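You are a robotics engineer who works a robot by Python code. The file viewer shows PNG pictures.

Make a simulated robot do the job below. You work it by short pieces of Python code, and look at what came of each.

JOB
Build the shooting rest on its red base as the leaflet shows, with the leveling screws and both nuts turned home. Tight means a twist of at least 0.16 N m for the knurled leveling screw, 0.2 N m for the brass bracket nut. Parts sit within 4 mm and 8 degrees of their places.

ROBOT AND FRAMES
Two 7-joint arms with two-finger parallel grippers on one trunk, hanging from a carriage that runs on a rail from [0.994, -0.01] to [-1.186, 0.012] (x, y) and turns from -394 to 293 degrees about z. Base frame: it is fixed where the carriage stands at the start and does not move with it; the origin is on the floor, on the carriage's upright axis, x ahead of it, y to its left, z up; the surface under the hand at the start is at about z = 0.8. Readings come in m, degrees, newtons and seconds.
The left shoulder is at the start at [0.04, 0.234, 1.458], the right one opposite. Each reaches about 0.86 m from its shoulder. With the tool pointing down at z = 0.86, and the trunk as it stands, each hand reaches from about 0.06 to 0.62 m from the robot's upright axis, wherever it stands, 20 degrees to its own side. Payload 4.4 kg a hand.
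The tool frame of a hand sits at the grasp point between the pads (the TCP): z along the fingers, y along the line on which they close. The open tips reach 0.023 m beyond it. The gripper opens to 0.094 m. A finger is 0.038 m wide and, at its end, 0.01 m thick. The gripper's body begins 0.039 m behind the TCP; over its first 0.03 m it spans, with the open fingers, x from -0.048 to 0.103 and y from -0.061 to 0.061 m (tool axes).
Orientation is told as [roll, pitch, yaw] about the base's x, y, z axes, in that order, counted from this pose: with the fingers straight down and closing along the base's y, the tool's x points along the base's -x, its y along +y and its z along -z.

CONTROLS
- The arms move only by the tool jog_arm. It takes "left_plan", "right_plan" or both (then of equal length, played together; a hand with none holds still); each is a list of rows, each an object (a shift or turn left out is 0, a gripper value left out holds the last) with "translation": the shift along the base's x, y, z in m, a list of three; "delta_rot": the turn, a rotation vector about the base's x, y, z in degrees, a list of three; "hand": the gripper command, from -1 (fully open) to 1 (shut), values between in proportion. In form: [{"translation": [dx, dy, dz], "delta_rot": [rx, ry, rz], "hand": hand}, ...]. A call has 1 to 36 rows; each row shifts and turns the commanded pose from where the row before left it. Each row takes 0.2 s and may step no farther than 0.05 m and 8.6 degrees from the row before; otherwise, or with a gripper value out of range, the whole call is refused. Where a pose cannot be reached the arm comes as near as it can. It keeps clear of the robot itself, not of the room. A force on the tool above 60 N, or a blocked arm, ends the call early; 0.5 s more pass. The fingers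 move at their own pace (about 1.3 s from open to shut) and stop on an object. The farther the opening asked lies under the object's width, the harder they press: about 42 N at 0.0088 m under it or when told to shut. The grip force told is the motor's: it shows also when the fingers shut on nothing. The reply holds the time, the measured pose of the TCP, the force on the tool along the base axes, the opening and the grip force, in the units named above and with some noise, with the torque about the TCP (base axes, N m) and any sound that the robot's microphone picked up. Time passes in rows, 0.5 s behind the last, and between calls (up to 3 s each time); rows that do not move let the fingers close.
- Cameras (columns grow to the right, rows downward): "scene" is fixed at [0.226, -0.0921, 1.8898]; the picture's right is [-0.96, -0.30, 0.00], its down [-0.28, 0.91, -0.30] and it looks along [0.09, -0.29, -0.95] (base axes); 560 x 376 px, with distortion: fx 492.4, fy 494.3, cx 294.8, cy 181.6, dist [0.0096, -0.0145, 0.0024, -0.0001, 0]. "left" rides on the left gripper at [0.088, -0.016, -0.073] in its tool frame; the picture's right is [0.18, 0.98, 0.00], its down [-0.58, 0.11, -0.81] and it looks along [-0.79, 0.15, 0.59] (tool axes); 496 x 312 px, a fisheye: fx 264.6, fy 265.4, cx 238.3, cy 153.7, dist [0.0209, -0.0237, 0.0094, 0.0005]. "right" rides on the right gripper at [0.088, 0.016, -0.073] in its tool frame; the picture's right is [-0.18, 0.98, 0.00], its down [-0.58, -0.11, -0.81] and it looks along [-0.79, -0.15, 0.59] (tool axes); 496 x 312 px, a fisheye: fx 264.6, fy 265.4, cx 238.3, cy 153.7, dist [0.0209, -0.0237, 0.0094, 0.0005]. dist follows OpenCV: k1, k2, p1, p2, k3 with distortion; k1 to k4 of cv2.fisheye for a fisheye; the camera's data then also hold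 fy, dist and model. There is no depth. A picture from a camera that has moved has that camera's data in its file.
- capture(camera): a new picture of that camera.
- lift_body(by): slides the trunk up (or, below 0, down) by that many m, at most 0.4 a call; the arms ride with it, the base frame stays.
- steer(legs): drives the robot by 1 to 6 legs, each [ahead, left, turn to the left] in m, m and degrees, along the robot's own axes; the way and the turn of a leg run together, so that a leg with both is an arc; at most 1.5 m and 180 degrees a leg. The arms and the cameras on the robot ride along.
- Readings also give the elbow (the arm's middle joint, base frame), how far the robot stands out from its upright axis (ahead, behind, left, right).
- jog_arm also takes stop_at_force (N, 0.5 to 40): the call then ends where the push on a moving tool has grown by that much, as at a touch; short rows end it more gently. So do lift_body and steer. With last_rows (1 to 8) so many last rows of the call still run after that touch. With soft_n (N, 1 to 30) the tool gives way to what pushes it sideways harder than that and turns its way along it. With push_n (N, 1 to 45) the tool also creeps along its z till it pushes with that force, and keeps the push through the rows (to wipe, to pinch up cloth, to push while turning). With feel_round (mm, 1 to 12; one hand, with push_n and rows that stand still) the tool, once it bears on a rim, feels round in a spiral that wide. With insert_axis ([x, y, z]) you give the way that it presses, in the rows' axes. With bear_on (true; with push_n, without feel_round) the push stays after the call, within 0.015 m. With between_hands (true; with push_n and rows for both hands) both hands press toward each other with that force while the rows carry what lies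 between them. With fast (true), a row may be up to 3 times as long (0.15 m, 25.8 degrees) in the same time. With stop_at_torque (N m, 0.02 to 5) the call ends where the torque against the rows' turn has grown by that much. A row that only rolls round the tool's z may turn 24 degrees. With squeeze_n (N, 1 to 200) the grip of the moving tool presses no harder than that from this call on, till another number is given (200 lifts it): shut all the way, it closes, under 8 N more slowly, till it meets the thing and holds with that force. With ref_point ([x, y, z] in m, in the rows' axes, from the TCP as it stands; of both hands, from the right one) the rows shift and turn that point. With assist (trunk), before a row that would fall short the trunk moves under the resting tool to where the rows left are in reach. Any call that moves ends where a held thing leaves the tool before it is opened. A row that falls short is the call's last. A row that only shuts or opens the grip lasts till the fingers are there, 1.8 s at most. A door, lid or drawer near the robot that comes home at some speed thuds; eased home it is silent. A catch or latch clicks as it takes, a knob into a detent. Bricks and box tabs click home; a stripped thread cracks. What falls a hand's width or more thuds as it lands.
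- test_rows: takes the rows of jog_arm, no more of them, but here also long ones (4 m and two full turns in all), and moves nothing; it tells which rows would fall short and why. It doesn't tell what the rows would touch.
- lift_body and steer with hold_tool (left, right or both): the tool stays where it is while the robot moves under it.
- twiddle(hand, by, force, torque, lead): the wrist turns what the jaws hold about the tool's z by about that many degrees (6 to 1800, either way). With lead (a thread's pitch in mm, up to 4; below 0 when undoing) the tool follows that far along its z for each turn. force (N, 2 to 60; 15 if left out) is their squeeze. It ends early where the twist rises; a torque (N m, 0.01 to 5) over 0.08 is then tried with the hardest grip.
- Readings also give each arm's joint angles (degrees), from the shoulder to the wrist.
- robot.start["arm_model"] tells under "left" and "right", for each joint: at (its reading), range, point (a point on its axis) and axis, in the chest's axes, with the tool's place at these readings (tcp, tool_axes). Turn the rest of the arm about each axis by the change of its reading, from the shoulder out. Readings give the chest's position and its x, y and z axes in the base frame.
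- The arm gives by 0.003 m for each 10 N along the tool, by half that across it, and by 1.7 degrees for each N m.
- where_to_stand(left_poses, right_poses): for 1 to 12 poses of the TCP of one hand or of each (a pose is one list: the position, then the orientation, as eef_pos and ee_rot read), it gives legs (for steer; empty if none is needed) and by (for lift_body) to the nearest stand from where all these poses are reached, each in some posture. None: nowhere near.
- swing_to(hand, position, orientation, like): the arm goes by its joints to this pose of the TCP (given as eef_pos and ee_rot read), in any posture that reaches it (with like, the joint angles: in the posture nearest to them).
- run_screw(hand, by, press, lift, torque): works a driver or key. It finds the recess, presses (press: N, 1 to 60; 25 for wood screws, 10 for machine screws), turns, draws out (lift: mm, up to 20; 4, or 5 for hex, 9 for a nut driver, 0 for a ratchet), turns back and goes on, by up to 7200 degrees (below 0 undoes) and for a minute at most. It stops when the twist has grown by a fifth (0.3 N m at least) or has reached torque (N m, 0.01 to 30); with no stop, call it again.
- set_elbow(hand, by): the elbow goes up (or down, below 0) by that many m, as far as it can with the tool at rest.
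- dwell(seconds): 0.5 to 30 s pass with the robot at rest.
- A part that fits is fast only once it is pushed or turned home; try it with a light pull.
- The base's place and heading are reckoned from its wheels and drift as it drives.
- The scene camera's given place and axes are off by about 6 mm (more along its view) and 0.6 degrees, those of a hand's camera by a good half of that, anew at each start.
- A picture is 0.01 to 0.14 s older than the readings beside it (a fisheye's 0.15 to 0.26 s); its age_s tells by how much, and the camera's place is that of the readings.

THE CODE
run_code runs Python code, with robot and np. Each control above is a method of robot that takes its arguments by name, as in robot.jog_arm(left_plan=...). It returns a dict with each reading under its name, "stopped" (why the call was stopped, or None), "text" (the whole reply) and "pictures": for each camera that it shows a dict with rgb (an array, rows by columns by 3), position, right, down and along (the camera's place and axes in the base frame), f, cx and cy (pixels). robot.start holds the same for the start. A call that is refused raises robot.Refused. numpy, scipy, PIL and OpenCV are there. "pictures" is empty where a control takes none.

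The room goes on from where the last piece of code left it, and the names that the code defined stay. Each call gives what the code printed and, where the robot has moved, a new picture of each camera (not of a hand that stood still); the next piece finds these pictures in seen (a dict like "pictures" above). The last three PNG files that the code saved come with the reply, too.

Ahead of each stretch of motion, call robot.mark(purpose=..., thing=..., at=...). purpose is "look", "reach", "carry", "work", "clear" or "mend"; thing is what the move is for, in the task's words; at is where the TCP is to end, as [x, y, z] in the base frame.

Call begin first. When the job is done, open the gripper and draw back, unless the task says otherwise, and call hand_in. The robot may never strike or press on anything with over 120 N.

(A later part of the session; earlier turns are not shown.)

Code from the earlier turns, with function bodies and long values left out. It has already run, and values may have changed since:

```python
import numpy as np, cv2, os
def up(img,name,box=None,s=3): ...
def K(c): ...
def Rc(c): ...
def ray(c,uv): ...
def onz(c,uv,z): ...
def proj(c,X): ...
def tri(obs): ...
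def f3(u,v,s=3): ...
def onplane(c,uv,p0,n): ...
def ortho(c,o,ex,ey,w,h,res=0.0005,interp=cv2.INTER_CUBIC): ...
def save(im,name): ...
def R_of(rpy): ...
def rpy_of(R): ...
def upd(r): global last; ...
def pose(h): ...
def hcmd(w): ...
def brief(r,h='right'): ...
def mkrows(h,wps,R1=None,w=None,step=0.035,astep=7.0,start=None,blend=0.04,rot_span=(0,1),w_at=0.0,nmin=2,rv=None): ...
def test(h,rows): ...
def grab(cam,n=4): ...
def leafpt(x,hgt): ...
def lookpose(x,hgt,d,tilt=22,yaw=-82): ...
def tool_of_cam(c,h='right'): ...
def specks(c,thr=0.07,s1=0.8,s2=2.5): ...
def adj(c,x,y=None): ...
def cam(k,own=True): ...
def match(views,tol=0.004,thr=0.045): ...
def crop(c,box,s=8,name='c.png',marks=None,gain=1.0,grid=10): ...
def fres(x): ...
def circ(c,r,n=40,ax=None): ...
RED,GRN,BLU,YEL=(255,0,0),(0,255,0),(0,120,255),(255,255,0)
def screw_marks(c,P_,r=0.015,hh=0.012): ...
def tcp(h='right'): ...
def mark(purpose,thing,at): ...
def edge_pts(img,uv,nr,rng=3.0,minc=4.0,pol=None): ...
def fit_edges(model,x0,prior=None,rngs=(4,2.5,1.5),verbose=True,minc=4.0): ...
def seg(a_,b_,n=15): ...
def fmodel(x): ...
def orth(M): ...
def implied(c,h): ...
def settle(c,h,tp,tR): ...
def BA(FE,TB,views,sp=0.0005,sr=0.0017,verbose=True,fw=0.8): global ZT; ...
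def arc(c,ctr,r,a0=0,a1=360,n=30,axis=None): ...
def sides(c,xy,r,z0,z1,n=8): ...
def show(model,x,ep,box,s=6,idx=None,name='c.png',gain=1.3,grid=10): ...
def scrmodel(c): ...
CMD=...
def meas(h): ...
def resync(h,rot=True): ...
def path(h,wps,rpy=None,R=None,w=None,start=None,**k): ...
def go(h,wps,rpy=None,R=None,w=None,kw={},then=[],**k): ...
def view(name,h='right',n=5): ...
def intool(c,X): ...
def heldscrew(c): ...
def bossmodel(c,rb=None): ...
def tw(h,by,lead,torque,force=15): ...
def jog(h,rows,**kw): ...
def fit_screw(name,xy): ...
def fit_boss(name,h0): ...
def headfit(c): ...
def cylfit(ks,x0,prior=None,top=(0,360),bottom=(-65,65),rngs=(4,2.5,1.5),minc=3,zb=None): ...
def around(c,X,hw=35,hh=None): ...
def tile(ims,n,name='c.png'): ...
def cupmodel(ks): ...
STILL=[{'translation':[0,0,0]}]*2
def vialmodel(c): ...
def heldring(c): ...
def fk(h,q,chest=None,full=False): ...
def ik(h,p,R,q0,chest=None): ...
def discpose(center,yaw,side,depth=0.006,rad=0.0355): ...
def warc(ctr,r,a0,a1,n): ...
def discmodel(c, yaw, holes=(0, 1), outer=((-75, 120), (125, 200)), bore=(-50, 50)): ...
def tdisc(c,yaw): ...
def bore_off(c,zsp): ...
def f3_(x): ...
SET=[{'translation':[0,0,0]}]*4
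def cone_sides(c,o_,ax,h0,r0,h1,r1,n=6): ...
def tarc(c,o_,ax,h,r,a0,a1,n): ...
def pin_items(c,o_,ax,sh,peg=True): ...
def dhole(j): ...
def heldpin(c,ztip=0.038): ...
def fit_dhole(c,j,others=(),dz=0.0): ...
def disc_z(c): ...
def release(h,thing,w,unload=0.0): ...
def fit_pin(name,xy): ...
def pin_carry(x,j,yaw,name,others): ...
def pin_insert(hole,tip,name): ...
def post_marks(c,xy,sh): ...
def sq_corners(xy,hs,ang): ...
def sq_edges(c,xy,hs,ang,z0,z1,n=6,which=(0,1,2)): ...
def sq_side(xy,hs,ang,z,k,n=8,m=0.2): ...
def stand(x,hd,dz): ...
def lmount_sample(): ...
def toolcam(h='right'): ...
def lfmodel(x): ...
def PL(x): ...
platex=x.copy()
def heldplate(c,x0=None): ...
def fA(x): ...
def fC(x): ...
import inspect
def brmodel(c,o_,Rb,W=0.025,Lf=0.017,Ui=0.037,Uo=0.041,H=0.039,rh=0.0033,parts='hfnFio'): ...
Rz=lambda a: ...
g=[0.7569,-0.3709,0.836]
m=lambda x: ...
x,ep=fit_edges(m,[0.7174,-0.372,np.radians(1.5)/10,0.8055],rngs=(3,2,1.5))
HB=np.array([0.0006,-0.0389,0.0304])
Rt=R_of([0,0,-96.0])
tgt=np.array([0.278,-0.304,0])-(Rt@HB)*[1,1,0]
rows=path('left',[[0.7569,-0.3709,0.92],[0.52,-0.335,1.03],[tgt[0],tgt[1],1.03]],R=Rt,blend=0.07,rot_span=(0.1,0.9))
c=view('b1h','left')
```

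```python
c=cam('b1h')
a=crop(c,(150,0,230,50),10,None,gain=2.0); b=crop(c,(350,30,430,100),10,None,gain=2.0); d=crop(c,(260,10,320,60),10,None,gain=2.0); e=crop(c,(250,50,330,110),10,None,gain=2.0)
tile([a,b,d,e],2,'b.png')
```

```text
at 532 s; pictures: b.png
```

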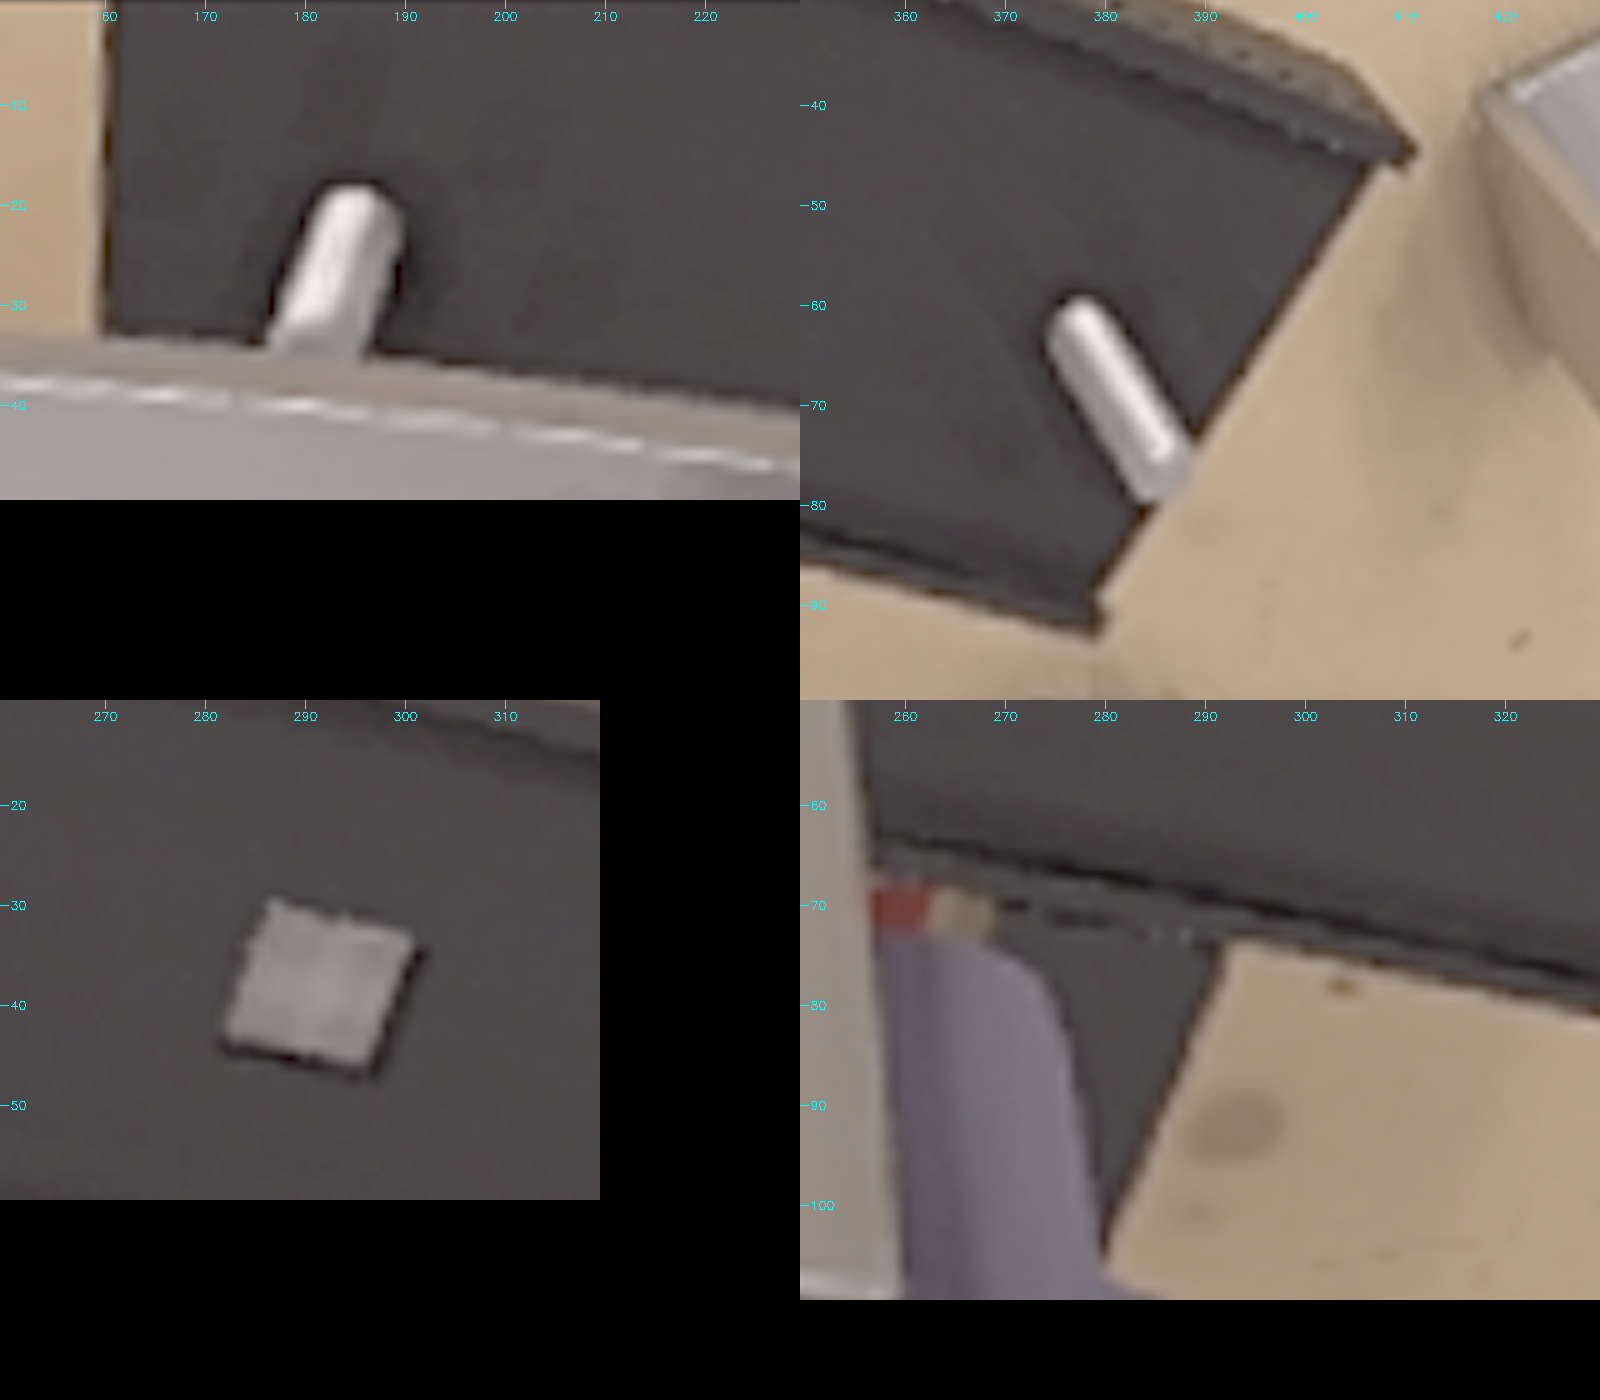

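```python
def platemodel(c,x,parts):
    o_=np.array(x[:3]); Rr=Rz(x[3]*10); s,rs,hs,hL,hw,hl=x[4:10]; img=c['rgb']
    Q=lambda u,v,z:o_+Rr@np.array([u,v,z]); out=[]
    for p in parts:
        k=p[0]
        if k=='stud':
            out.append((img,c,*sides(c,Q(p[1]*s,0,0)[:2],rs,o_[2]+p[2],o_[2]+p[3],7)))
        if k=='base': out.append((img,c,*arc(c,Q(p[1]*s,0,0),rs,-60,60,7)))
        if k=='top': out.append((img,c,*arc(c,Q(p[1]*s,0,hs),rs,120,240,7)))
        if k=='end': out.append((img,c,*seg(Q(p[1]*hL,p[2],0),Q(p[1]*hL,p[3],0),8)))
        if k=='far': out.append((img,c,*seg(Q(p[1],-hw,hl),Q(p[2],-hw,hl),14)))
        if k=='sq':
            h=0.006
            for a,b in [((-.004,h),(.004,h)),((-.004,-h),(.004,-h)),((h,-.004),(h,.004)),((-h,-.004),(-h,.004))]: out.append((img,c,*seg(Q(*a,0),Q(*b,0),5)))
    return out
PD=[0.078,0.003,0.0175,0.0955,0.0288,0.003]
parts=[('stud',-1,0.002,0.010),('base',-1),('stud',1,0.002,0.012),('base',1),('top',1),('end',-1,0.02,-0.008),('end',1,0.022,-0.008),('far',0.016,0.09),('sq',)]
m=lambda x:platemodel(c,x,parts)
x0=[0.3565,-0.314,0.931,np.radians(-6.3)/10]+PD
pr=lambda x:[(x[2]-0.931)/0.0007,(x[4]-0.078)/0.0005,(x[7]-0.0955)/0.0003,(x[8]-0.0288)/0.0003,(x[9]-0.003)/0.0003]
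x,ep=fit_edges(m,x0,pr,rngs=(3,2,1.5)); print(np.degrees(x[3]*10)); xp1=x
st=np.array(x[:3])+Rz(x[3]*10)@[-x[4],0,0]; print('stud',st,'other',np.array(x[:3])+Rz(x[3]*10)@[x[4],0,0])
mb=lambda y:brmodel(c,c['tp']+c['tR']@np.array([y[0],y[1],y[3]]),c['tR']@np.array([[0,1,0],[1,0,0],[0,0,-1]]).T@Rz(y[2]*10),0.0252,0.0168,0.0371,0.0418,0.0391,0.0035,'hfnF')
y,ep2=fit_edges(mb,[*HB[:2],0,HB[2]],lambda y:[(y[3]-0.0304)/0.0003],rngs=(2,1.5)); print(np.degrees(y[2]*10))
hole=c['tp']+c['tR']@np.array([y[0],y[1],y[3]]); print('hole',hole,'stud-hole mm',(st-hole)*1e3)
show(m,x,ep,(140,0,430,110),6,name='b.png',gain=1.8)
```

```text
code22:8: RuntimeWarning: invalid value encountered in arccos
  d=np.array(c['position'])[:2]-np.array(xy); ph=np.arctan2(d[1],d[0]); al=np.arccos(r/np.linalg.norm(d)); out=[]
fit [ 0.3558 -0.3124  0.9309 -0.0105  0.0773  0.0027  0.0195  0.0962  0.0286  0.0029] sd [0.19 0.39 0.69 0.12 0.32 0.06 0.27 0.39 0.26 0.32] n [14, 7, 14, 7, 7, 6, 8, 14, 5, 5, 5, 5] med px 0.1074049499576339
-6.0238345978499925
stud [ 0.2789 -0.3043  0.9309] other [ 0.4327 -0.3205  0.9309]
fit [ 0.0012 -0.0388 -0.001   0.0298] sd [0.24 0.1  0.35 0.27] n [24, 16, 12, 10] med px 0.17563531465688875
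-0.5808982183825623
hole [ 0.2783 -0.3036  1.0001] stud-hole mm [  0.6554  -0.731  -69.2242]
at 532 s; pictures: b.png
```

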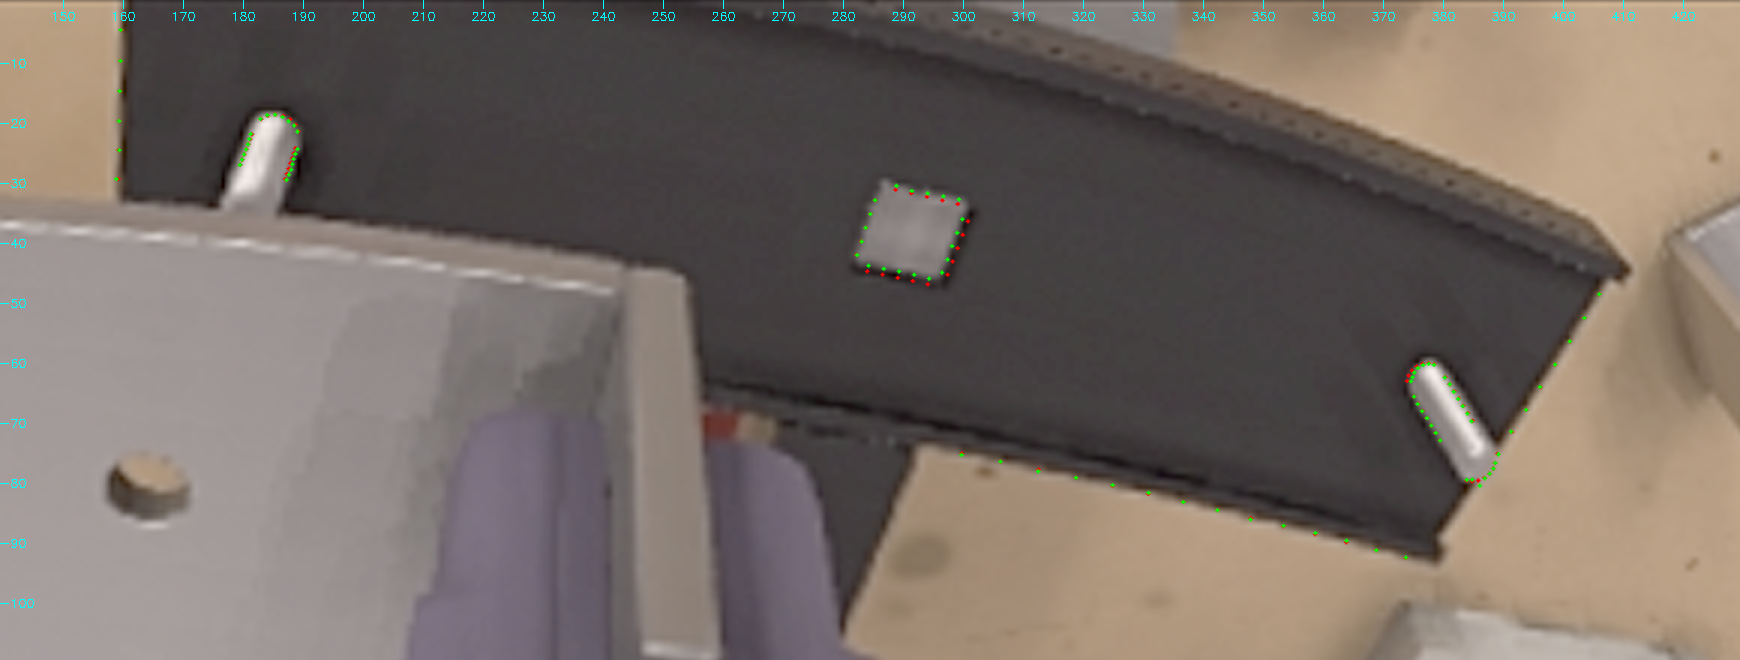

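```python
p=CMD['left'][0]
go('left',[p+[0.0007,-0.0005,-0.042]],rpy=[0,0,-95.7],step=0.015,then=SET)
c=view('b1i','left')
crop(c,(100,0,496,200),4,'b.png',[(proj(c,it[2]),RED) for it in platemodel(c,xp1,parts)],gain=1.6,grid=20)
```

```text
t 534.0 stop: None | left pos [0.3182, -0.3072, 0.9864] rot [0.2, -0.1, -95.9] F [0.1, -0.6, -0.2] M [-0.01, -0.02, 0.0] w 0.0043 g 42.4 q [47.7, 10.4, -89.4, 110.4, 48.1, -97.4, 75.0]
   >> left joints allow a turn about the tool's z of: [280.0, -120.0]
   meas [ 0.3181 -0.3073  0.9863] [  0.17  -0.17 -95.94] meas-cmd mm [ 0.7  1.9 -1.7] chest z 1.3816
at 534 s; pictures: scene, left, b.png
```

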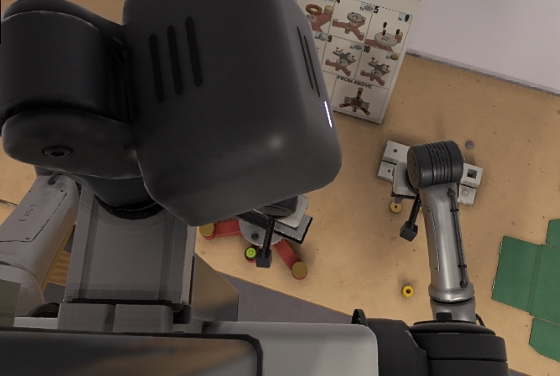

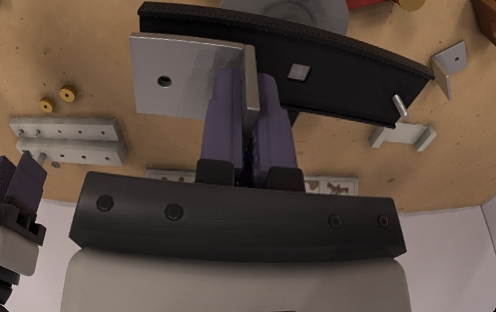

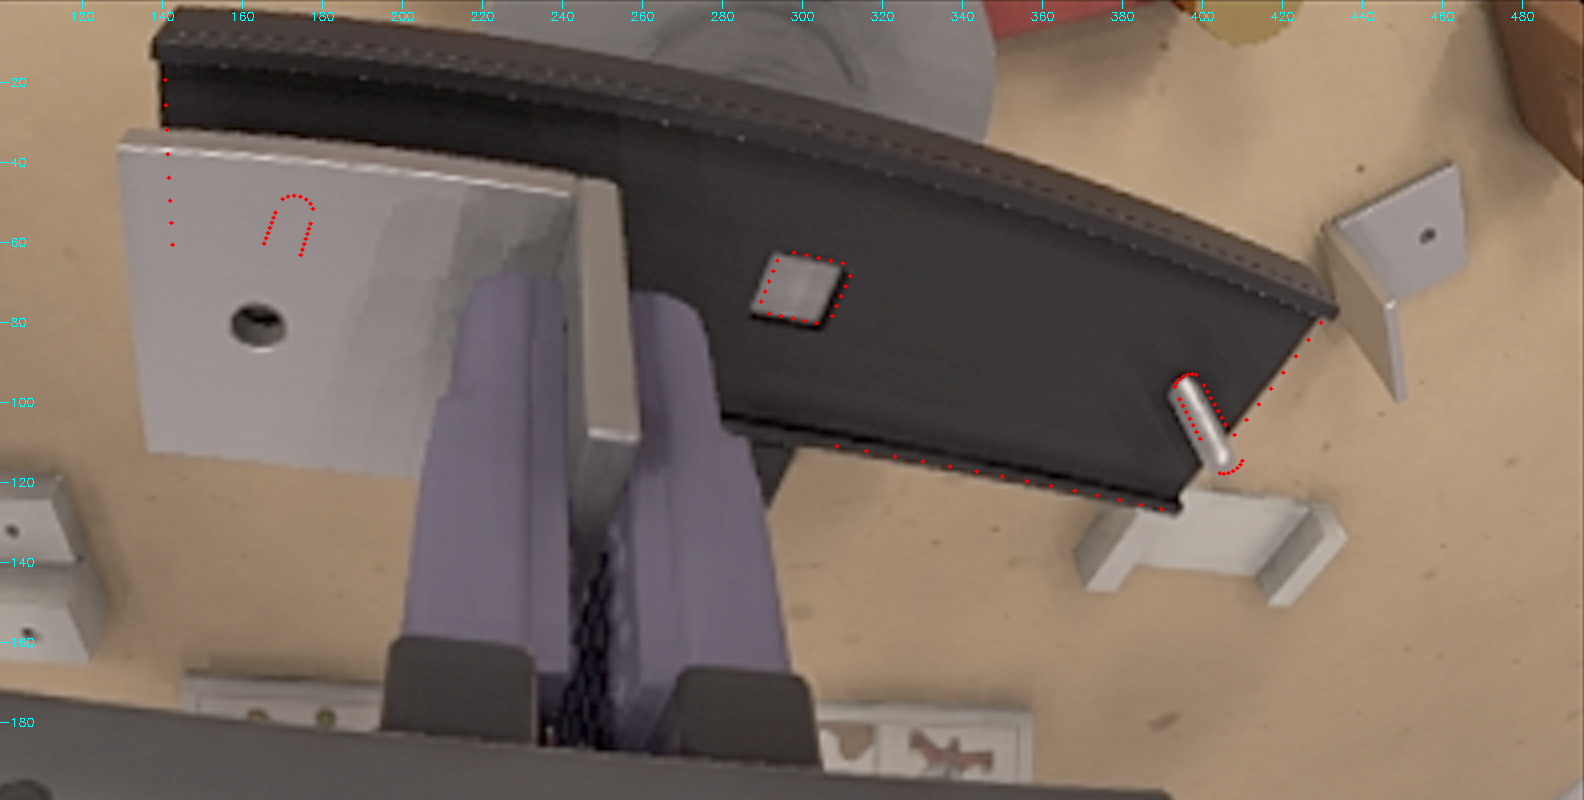

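```python
c=cam('b1i')
parts2=[('stud',1,0.002,0.012),('base',1),('top',1),('end',-1,0.024,0.014),('end',1,0.022,-0.008),('far',0.016,0.09),('sq',)]
def fitplate(c,parts,xref,z=None,zs=0.0005,rngs=(3,2,1.5),x0=None):
    m=lambda x:platemodel(c,np.r_[x,xref[4:]],parts)
    x,ep=fit_edges(m,xref[:4] if x0 is None else x0,(lambda x:[(x[2]-z)/zs]) if z else None,rngs=rngs); print('yaw',np.degrees(x[3]*10)); return np.r_[x,xref[4:]],m,ep
x,m,ep=fitplate(c,parts2,xp1,0.9315)
st=np.array(x[:3])+Rz(x[3]*10)@[-x[4],0,0]; print('stud',st)
hole=c['tp']+c['tR']@np.array([y[0],y[1],y[3]]); print('hole',hole,'stud-hole mm',(st-hole)*1e3)
show(m,x[:4],ep,(120,0,450,130),5,name='b.png',gain=1.8)
```

```text
fit [ 0.3546 -0.313   0.9311 -0.0112] sd [0.06 0.14 0.12 0.19] n [14, 7, 7, 8, 8, 14, 5, 5, 5, 5] med px 0.21724639607536672
yaw -6.444463228984958
stud [ 0.2778 -0.3043  0.9311]
hole [ 0.279  -0.3041  0.9581] stud-hole mm [ -1.2134  -0.2548 -27.0455]
at 534 s; pictures: b.png
```

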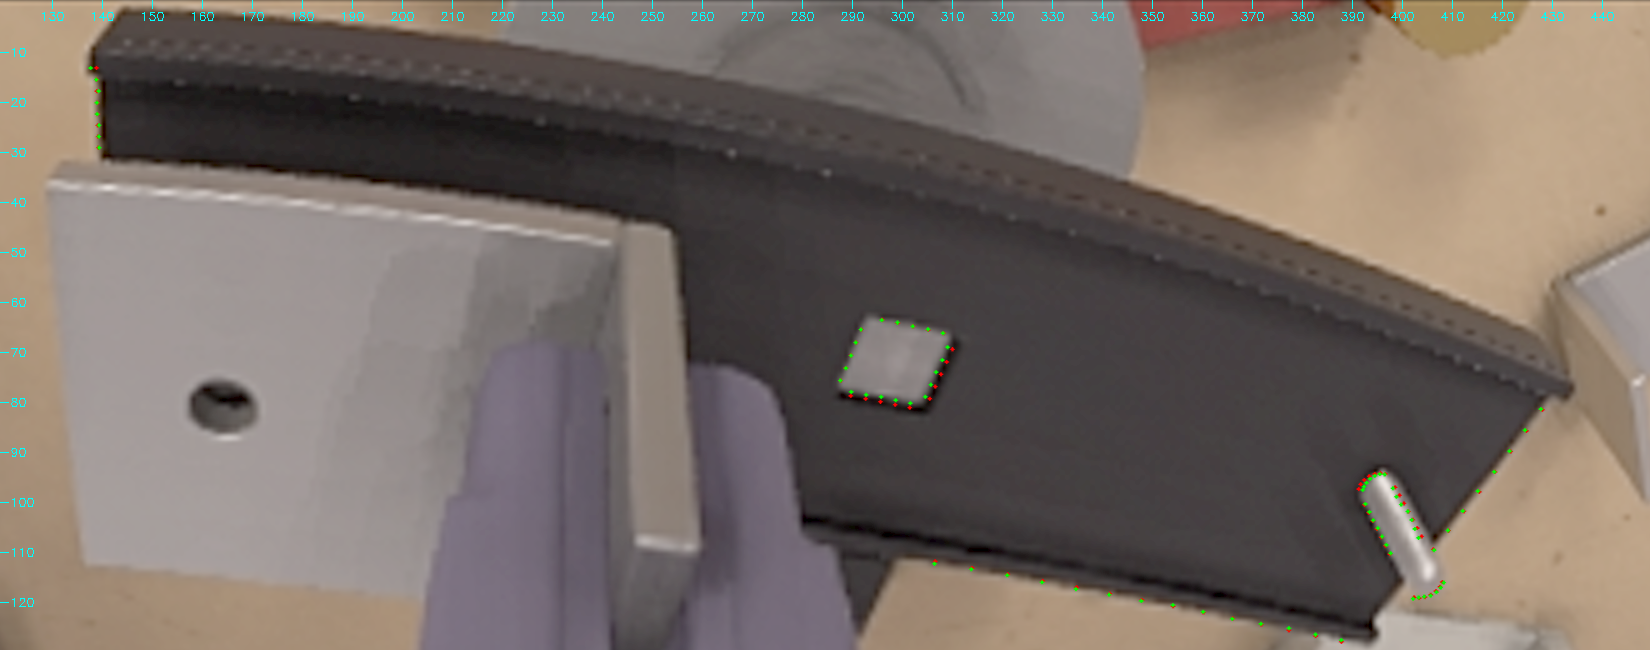

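```python
rows=[{'translation':[-0.0014,-0.0003,-0.001]}]+[{'translation':[0,0,-0.003]}]*9
r=jog('left',rows,stop_at_force=5)
c=view('b1j','left')
crop(c,(100,0,496,200),4,'b.png',gain=1.6,grid=20)
```

```text
t 536.6 stop: stopped in row 10 (left hand): the force on the tool changed by as much as was asked; the commanded pose now lies on the row's line, as far along as the tool got | left pos [0.3162, -0.3077, 0.9655] rot [0.2, -0.1, -95.9] F [-0.2, 0.5, 1.1] M [0.03, -0.03, -0.03] w 0.0043 g 41.7 q [46.9, 10.2, -91.1, 107.6, 46.7, -94.5, 74.2]
   >> left joints allow a turn about the tool's z of: [280.0, -140.0]
   meas [ 0.3162 -0.3079  0.9647] [  0.19  -0.09 -95.9 ] meas-cmd mm [0.3 1.6 0. ] chest z 1.3816
at 537 s; pictures: scene, left, b.png
```

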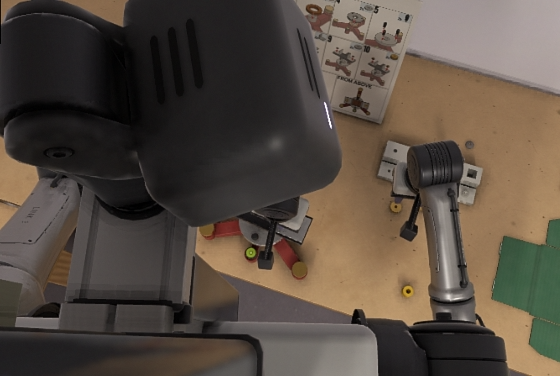

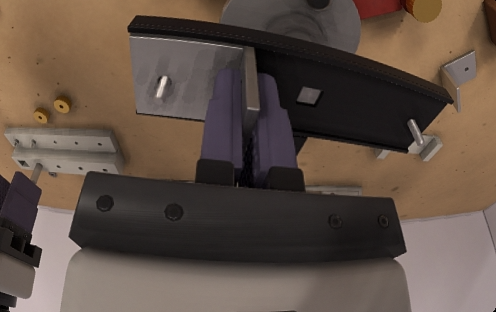

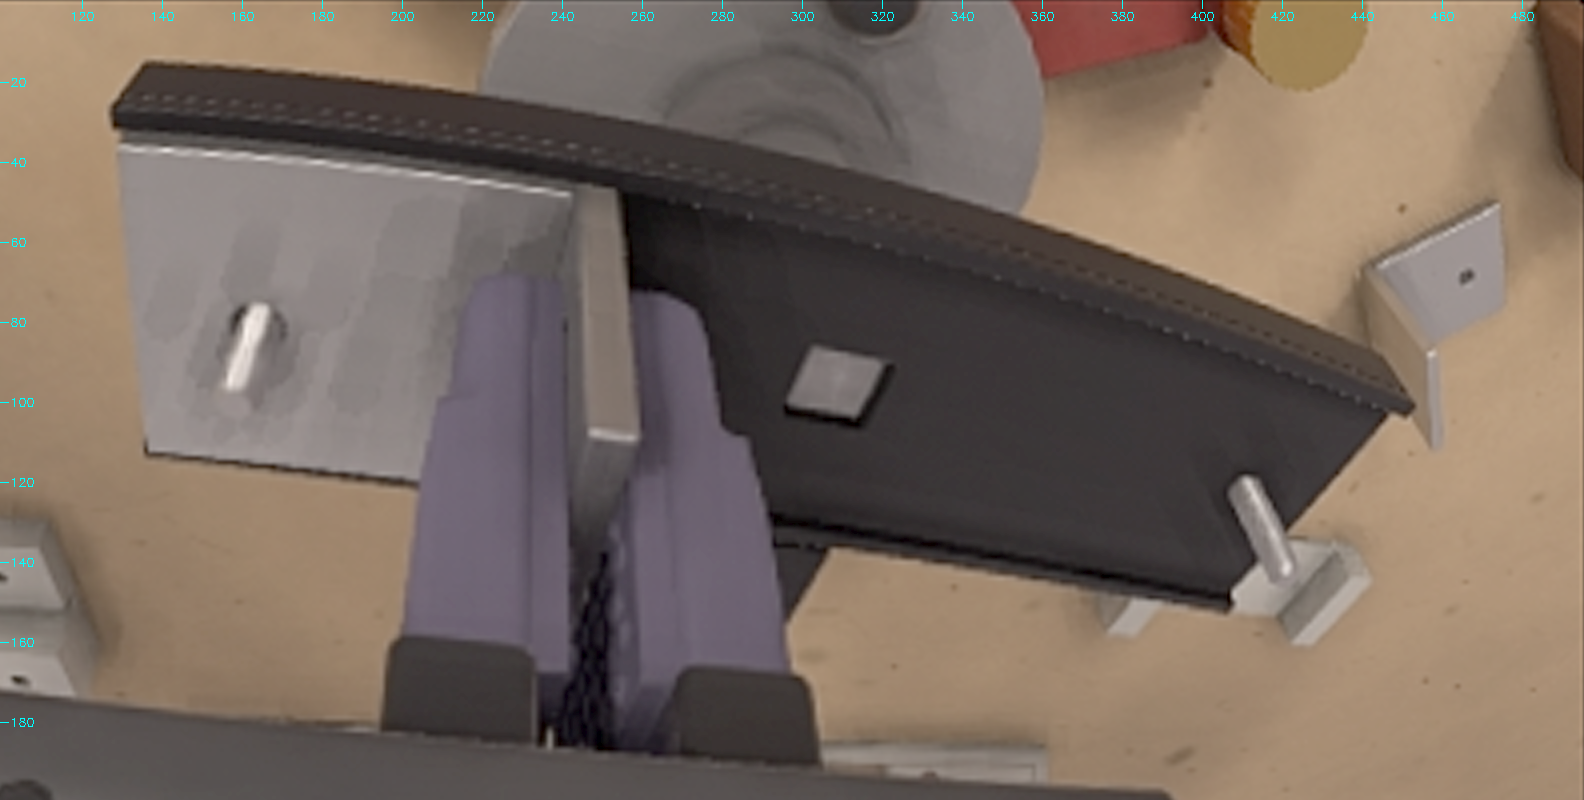

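```python
c=cam('b1j')
x,m,ep=fitplate(c,[('stud',1,0.002,0.012),('base',1),('top',1),('end',1,0.022,-0.008),('far',0.016,0.09),('sq',)],xp1,None)
hole=c['tp']+c['tR']@np.array([y[0],y[1],y[3]]); print('foot top above floor mm',(hole[2]-x[2])*1e3)
p=CMD['left'][0].copy()
rows=path('left',[[p[0],p[1],1.025],[0.50,-0.335,1.02],[0.591,-0.358,0.96],[0.591,-0.358,0.897]],rpy=[0,0,-45],w=0.03,rot_span=(0.12,0.85),w_at=0.3,blend=0.05)
r=test('left',rows)
if 'every row' in r['text']:
    release('left','first L bracket',0.02)
    mark('reach','second L bracket',[0.591,-0.358,0.836])
    jog('left',rows+SET)
    c=view('b2a','left')
    crop(c,(0,0,496,312),3,'b.png',gain=1.3,grid=20)
```

```text
fit [ 0.354  -0.3104  0.9331 -0.0124] sd [0.13 0.17 0.16 0.19] n [14, 7, 6, 8, 14, 5, 5, 5, 5] med px 0.23793484918430166
yaw -7.109825288169463
foot top above floor mm 1.7337569684007237
14 rows: every row is in reach
t 537.5 stop: None | left pos [0.3162, -0.3077, 0.9654] rot [0.2, -0.1, -95.9] F [0.1, 0.1, 0.7] M [0.0, -0.03, -0.01] w 0.0203 g 0.0 q [46.9, 10.2, -91.1, 107.6, 46.7, -94.5, 74.1]
   >> left joints allow a turn about the tool's z of: [280.0, -140.0]
   meas [ 0.3162 -0.3079  0.9646] [  0.19  -0.08 -95.9 ] meas-cmd mm [ 0.3  1.6 -0.1] chest z 1.3816
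t 541.1 stop: None | left pos [0.5939, -0.3576, 0.8974] rot [-0.1, -0.1, -44.8] F [1.0, -0.3, -0.1] M [0.0, 0.01, -0.02] w 0.0303 g 0.1 q [38.0, 39.5, -72.8, 99.1, 48.6, -78.5, 86.7]
   >> left joints allow a turn about the tool's z of: [290.0, -150.0]
   meas [ 0.5937 -0.3576  0.8968] [ -0.17  -0.1  -44.79] meas-cmd mm [ 2.7  0.4 -0.2] chest z 1.3799
at 541 s; pictures: scene, left, b.png
```

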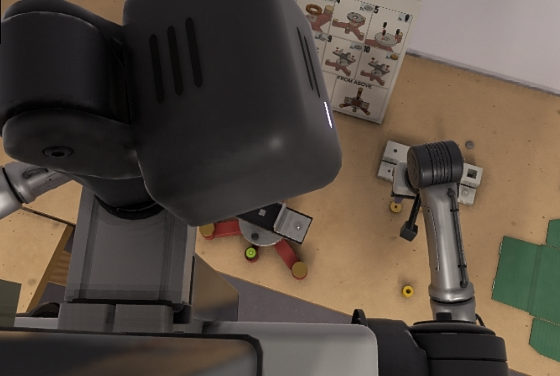

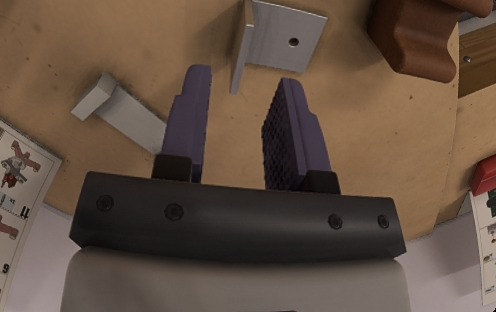

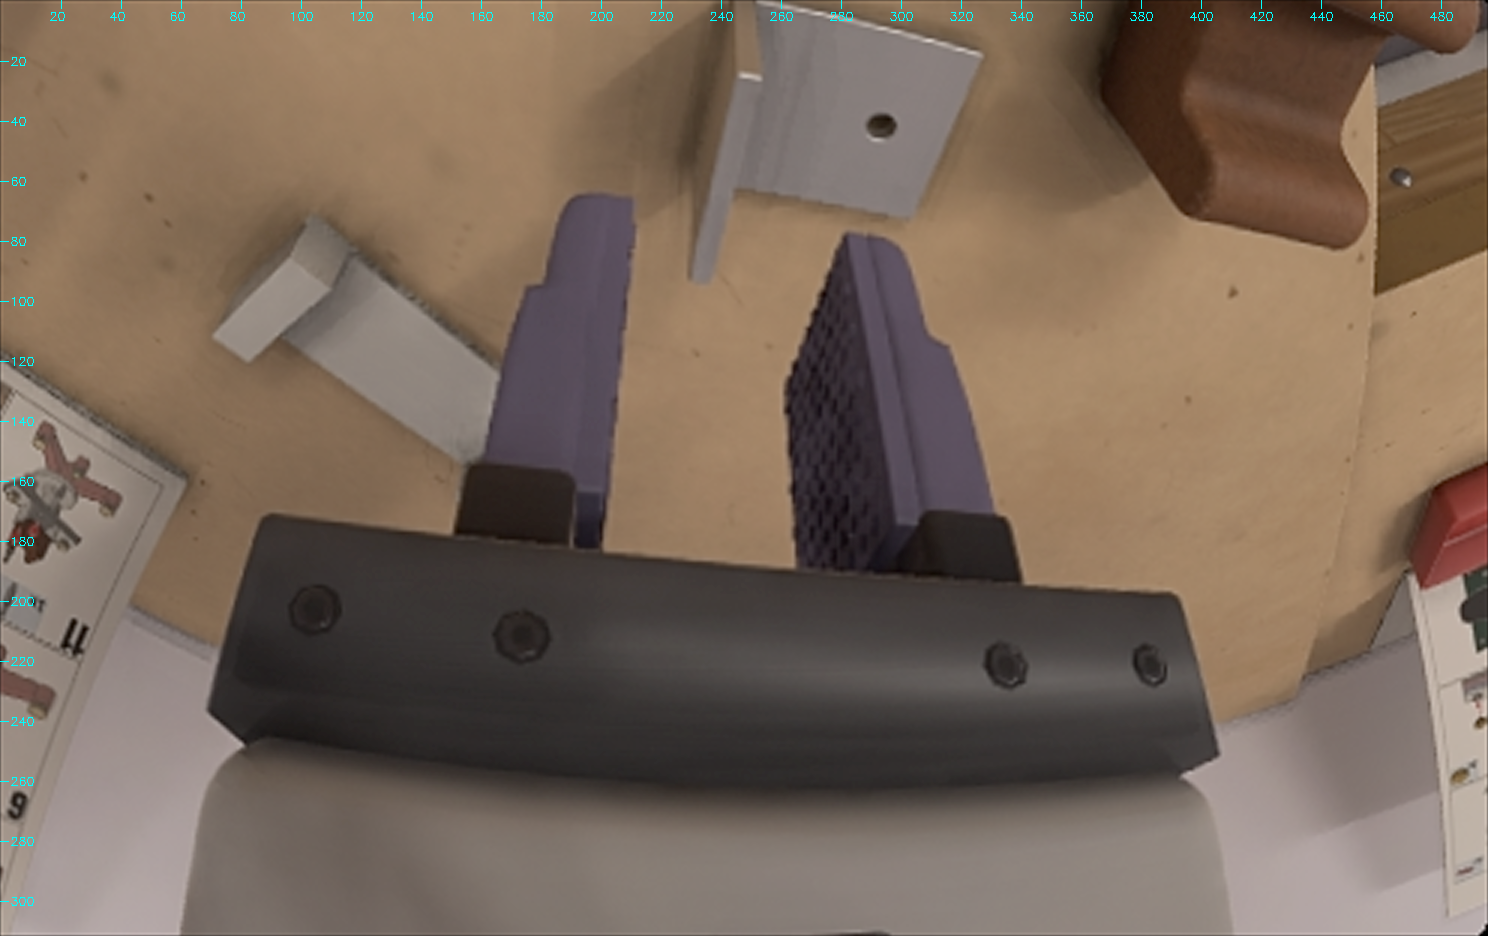

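```python
c=cam('b2a')
m=lambda x:brmodel(c,np.array([x[0],x[1],0.8046]),Rz(x[2]*10),0.0252,0.0168,0.0371,0.0418,0.0391,0.0035,'hfnFioe')
h0=onz(c,(293.5,41.5),0.8046); print(h0)
x,ep=fit_edges(m,[h0[0],h0[1],np.radians(-135)/10],rngs=(3,2,1.5)); print(np.degrees(x[2]*10))
um=np.array([x[0],x[1],0])+Rz(x[2]*10)@[0.0395,0,0]; print(um); xb2=x
show(m,x,ep,(200,0,350,110),8,name='b.png')
```

```text
[ 0.6165 -0.3291  0.8046]
fit [ 0.6167 -0.3292 -0.2363] sd [0.06 0.06 0.39] n [24, 16, 12, 8, 11, 16, 3, 3] med px 0.28986255041316167
-135.3832476233424
[ 0.5885 -0.3569  0.    ]
at 541 s; pictures: b.png
```

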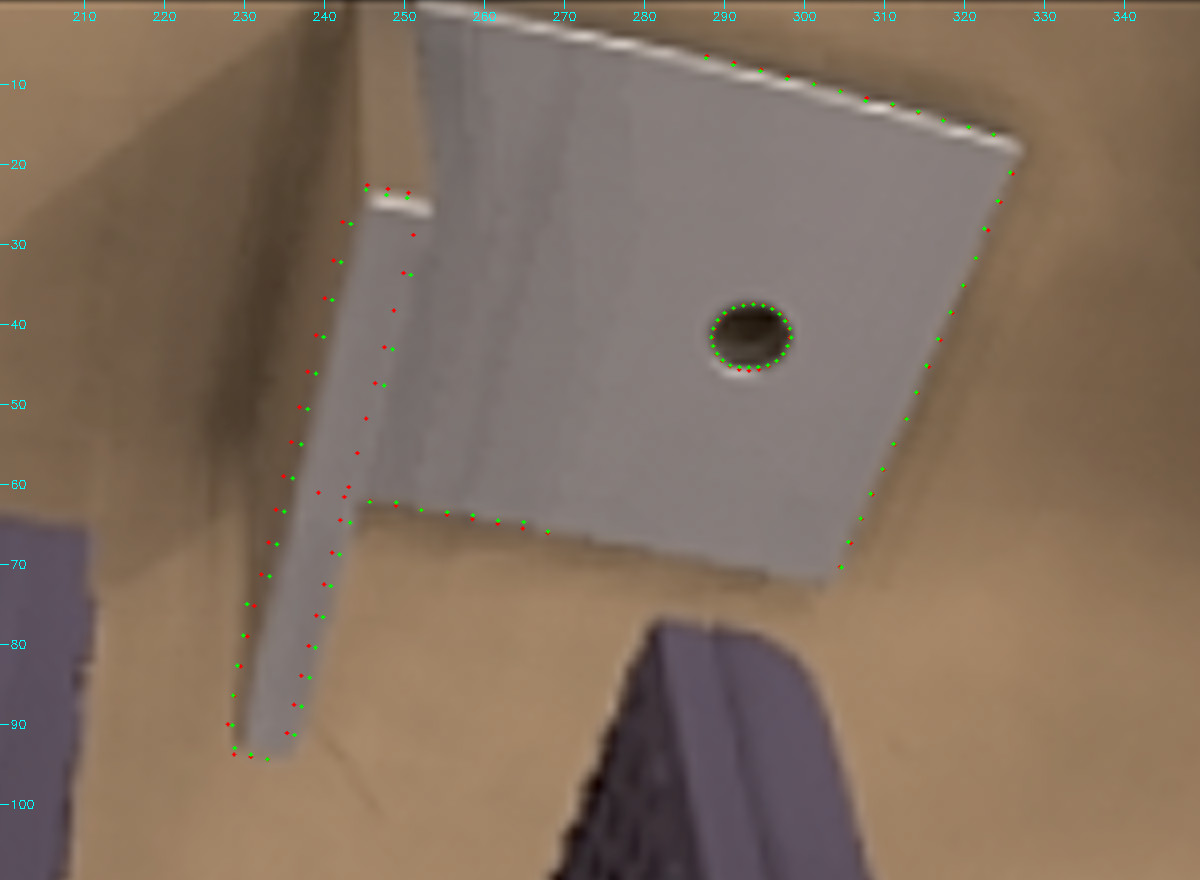

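```python
g=[0.5895,-0.3568,0.836]
mark('reach','second L bracket',g)
go('left',[[g[0],g[1],0.878],g],rpy=[0,0,-45.5],w=0.022,step=0.02,blend=0.015,then=[{'hand':1.0}]+STILL)
c=view('b2g','left')
def brtool(c,sgn,y0,zs=0.003):
    B=np.array([[0,sgn,0],[sgn,0,0],[0,0,-1]]).T
    mb=lambda y:brmodel(c,c['tp']+c['tR']@np.array([y[0],y[1],y[3]]),c['tR']@B@Rz(y[2]*10),0.0252,0.0168,0.0371,0.0418,0.0391,0.0035,'hfnF')
    y,ep=fit_edges(mb,y0,lambda y:[(y[3]-y0[3])/zs],rngs=(4,2.5,1.5)); print('yaw in tool',np.degrees(y[2]*10)); return y,mb,ep
y2,mb,ep=brtool(c,-1,[0.0,0.039,0,0.030],0.001)
show(mb,y2,ep,(200,20,400,160),6,name='b.png')
```

```text
t 543.9 stop: None | left pos [0.5894, -0.3555, 0.8368] rot [-0.1, 0.0, -45.3] F [0.2, -0.1, 0.1] M [0.04, -0.04, 0.01] w 0.004 g 41.9 q [34.5, 35.6, -74.0, 89.7, 45.4, -71.9, 83.4]
   >> left joints allow a turn about the tool's z of: [280.0, -150.0]
   meas [ 0.589  -0.3553  0.8365] [ -0.14   0.03 -45.34] meas-cmd mm [-0.5  1.5  0.5] chest z 1.3799
fit [-0.0025  0.0387 -0.0004  0.0321] sd [0.24 0.19 0.43 0.32] n [24, 16, 12, 3] med px 0.1153723620890944
yaw in tool -0.21275795873946263
at 544 s; pictures: scene, left, b.png
```

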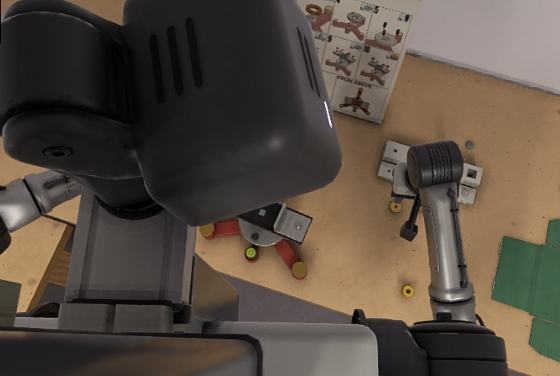

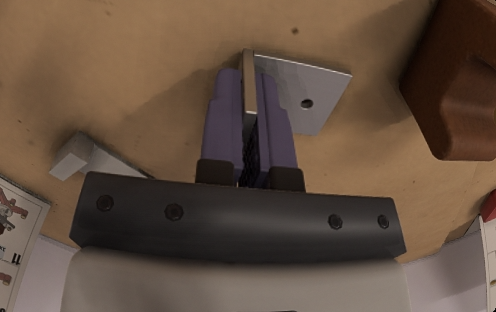

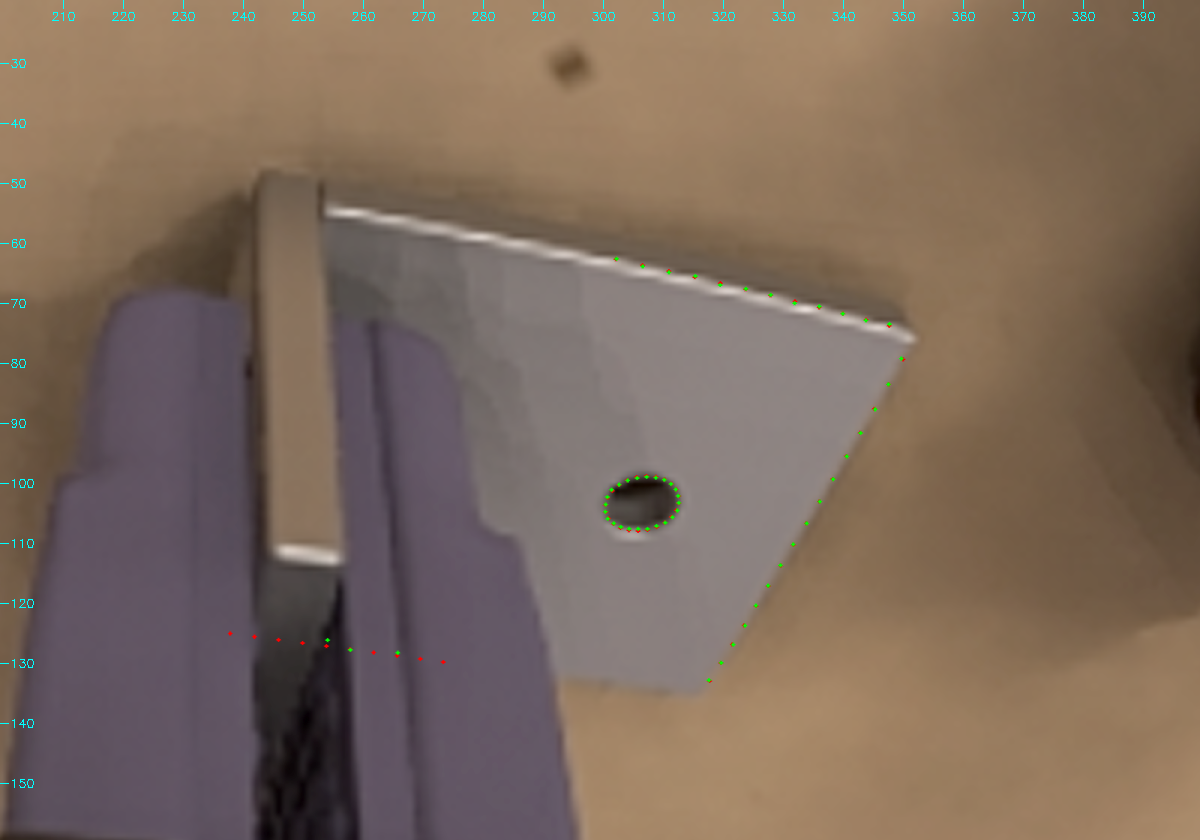

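```python
HB2=np.array([y2[0],y2[1],y2[3]])
Rt=R_of([0,0,-96.2]); tgt=np.array([0.4322,-0.3213,0])-(Rt@HB2)*[1,1,0]; print(tgt)
mark('carry','second L bracket',[tgt[0],tgt[1],0.966])
rows=path('left',[[0.5895,-0.3568,0.94],[0.49,-0.333,1.018],[tgt[0],tgt[1],1.015],[tgt[0],tgt[1],0.992]],R=Rt,blend=0.06,rot_span=(0.08,0.8),step=0.03)
r=test('left',rows)
if 'every row' in r['text']:
    jog('left',rows+SET)
    c=view('b2h','left')
    crop(c,(0,0,496,200),4,'b.png',[(proj(c,it[2]),RED) for it in platemodel(c,xp1,parts)],gain=1.6,grid=20)
```

```text
[ 0.394  -0.3147  0.    ]
14 rows: every row is in reach
t 547.6 stop: None | left pos [0.3944, -0.3138, 0.9927] rot [-0.2, -0.2, -96.0] F [-0.1, 1.1, -0.8] M [0.0, 0.03, -0.02] w 0.004 g 41.9 q [47.1, 21.5, -84.9, 116.0, 49.0, -96.3, 68.1]
   >> left joints allow a turn about the tool's z of: [270.0, -120.0]
   meas [ 0.3938 -0.3141  0.992 ] [ -0.17  -0.14 -96.01] meas-cmd mm [-0.2  0.5 -0. ] chest z 1.3806
at 548 s; pictures: scene, left, b.png
```

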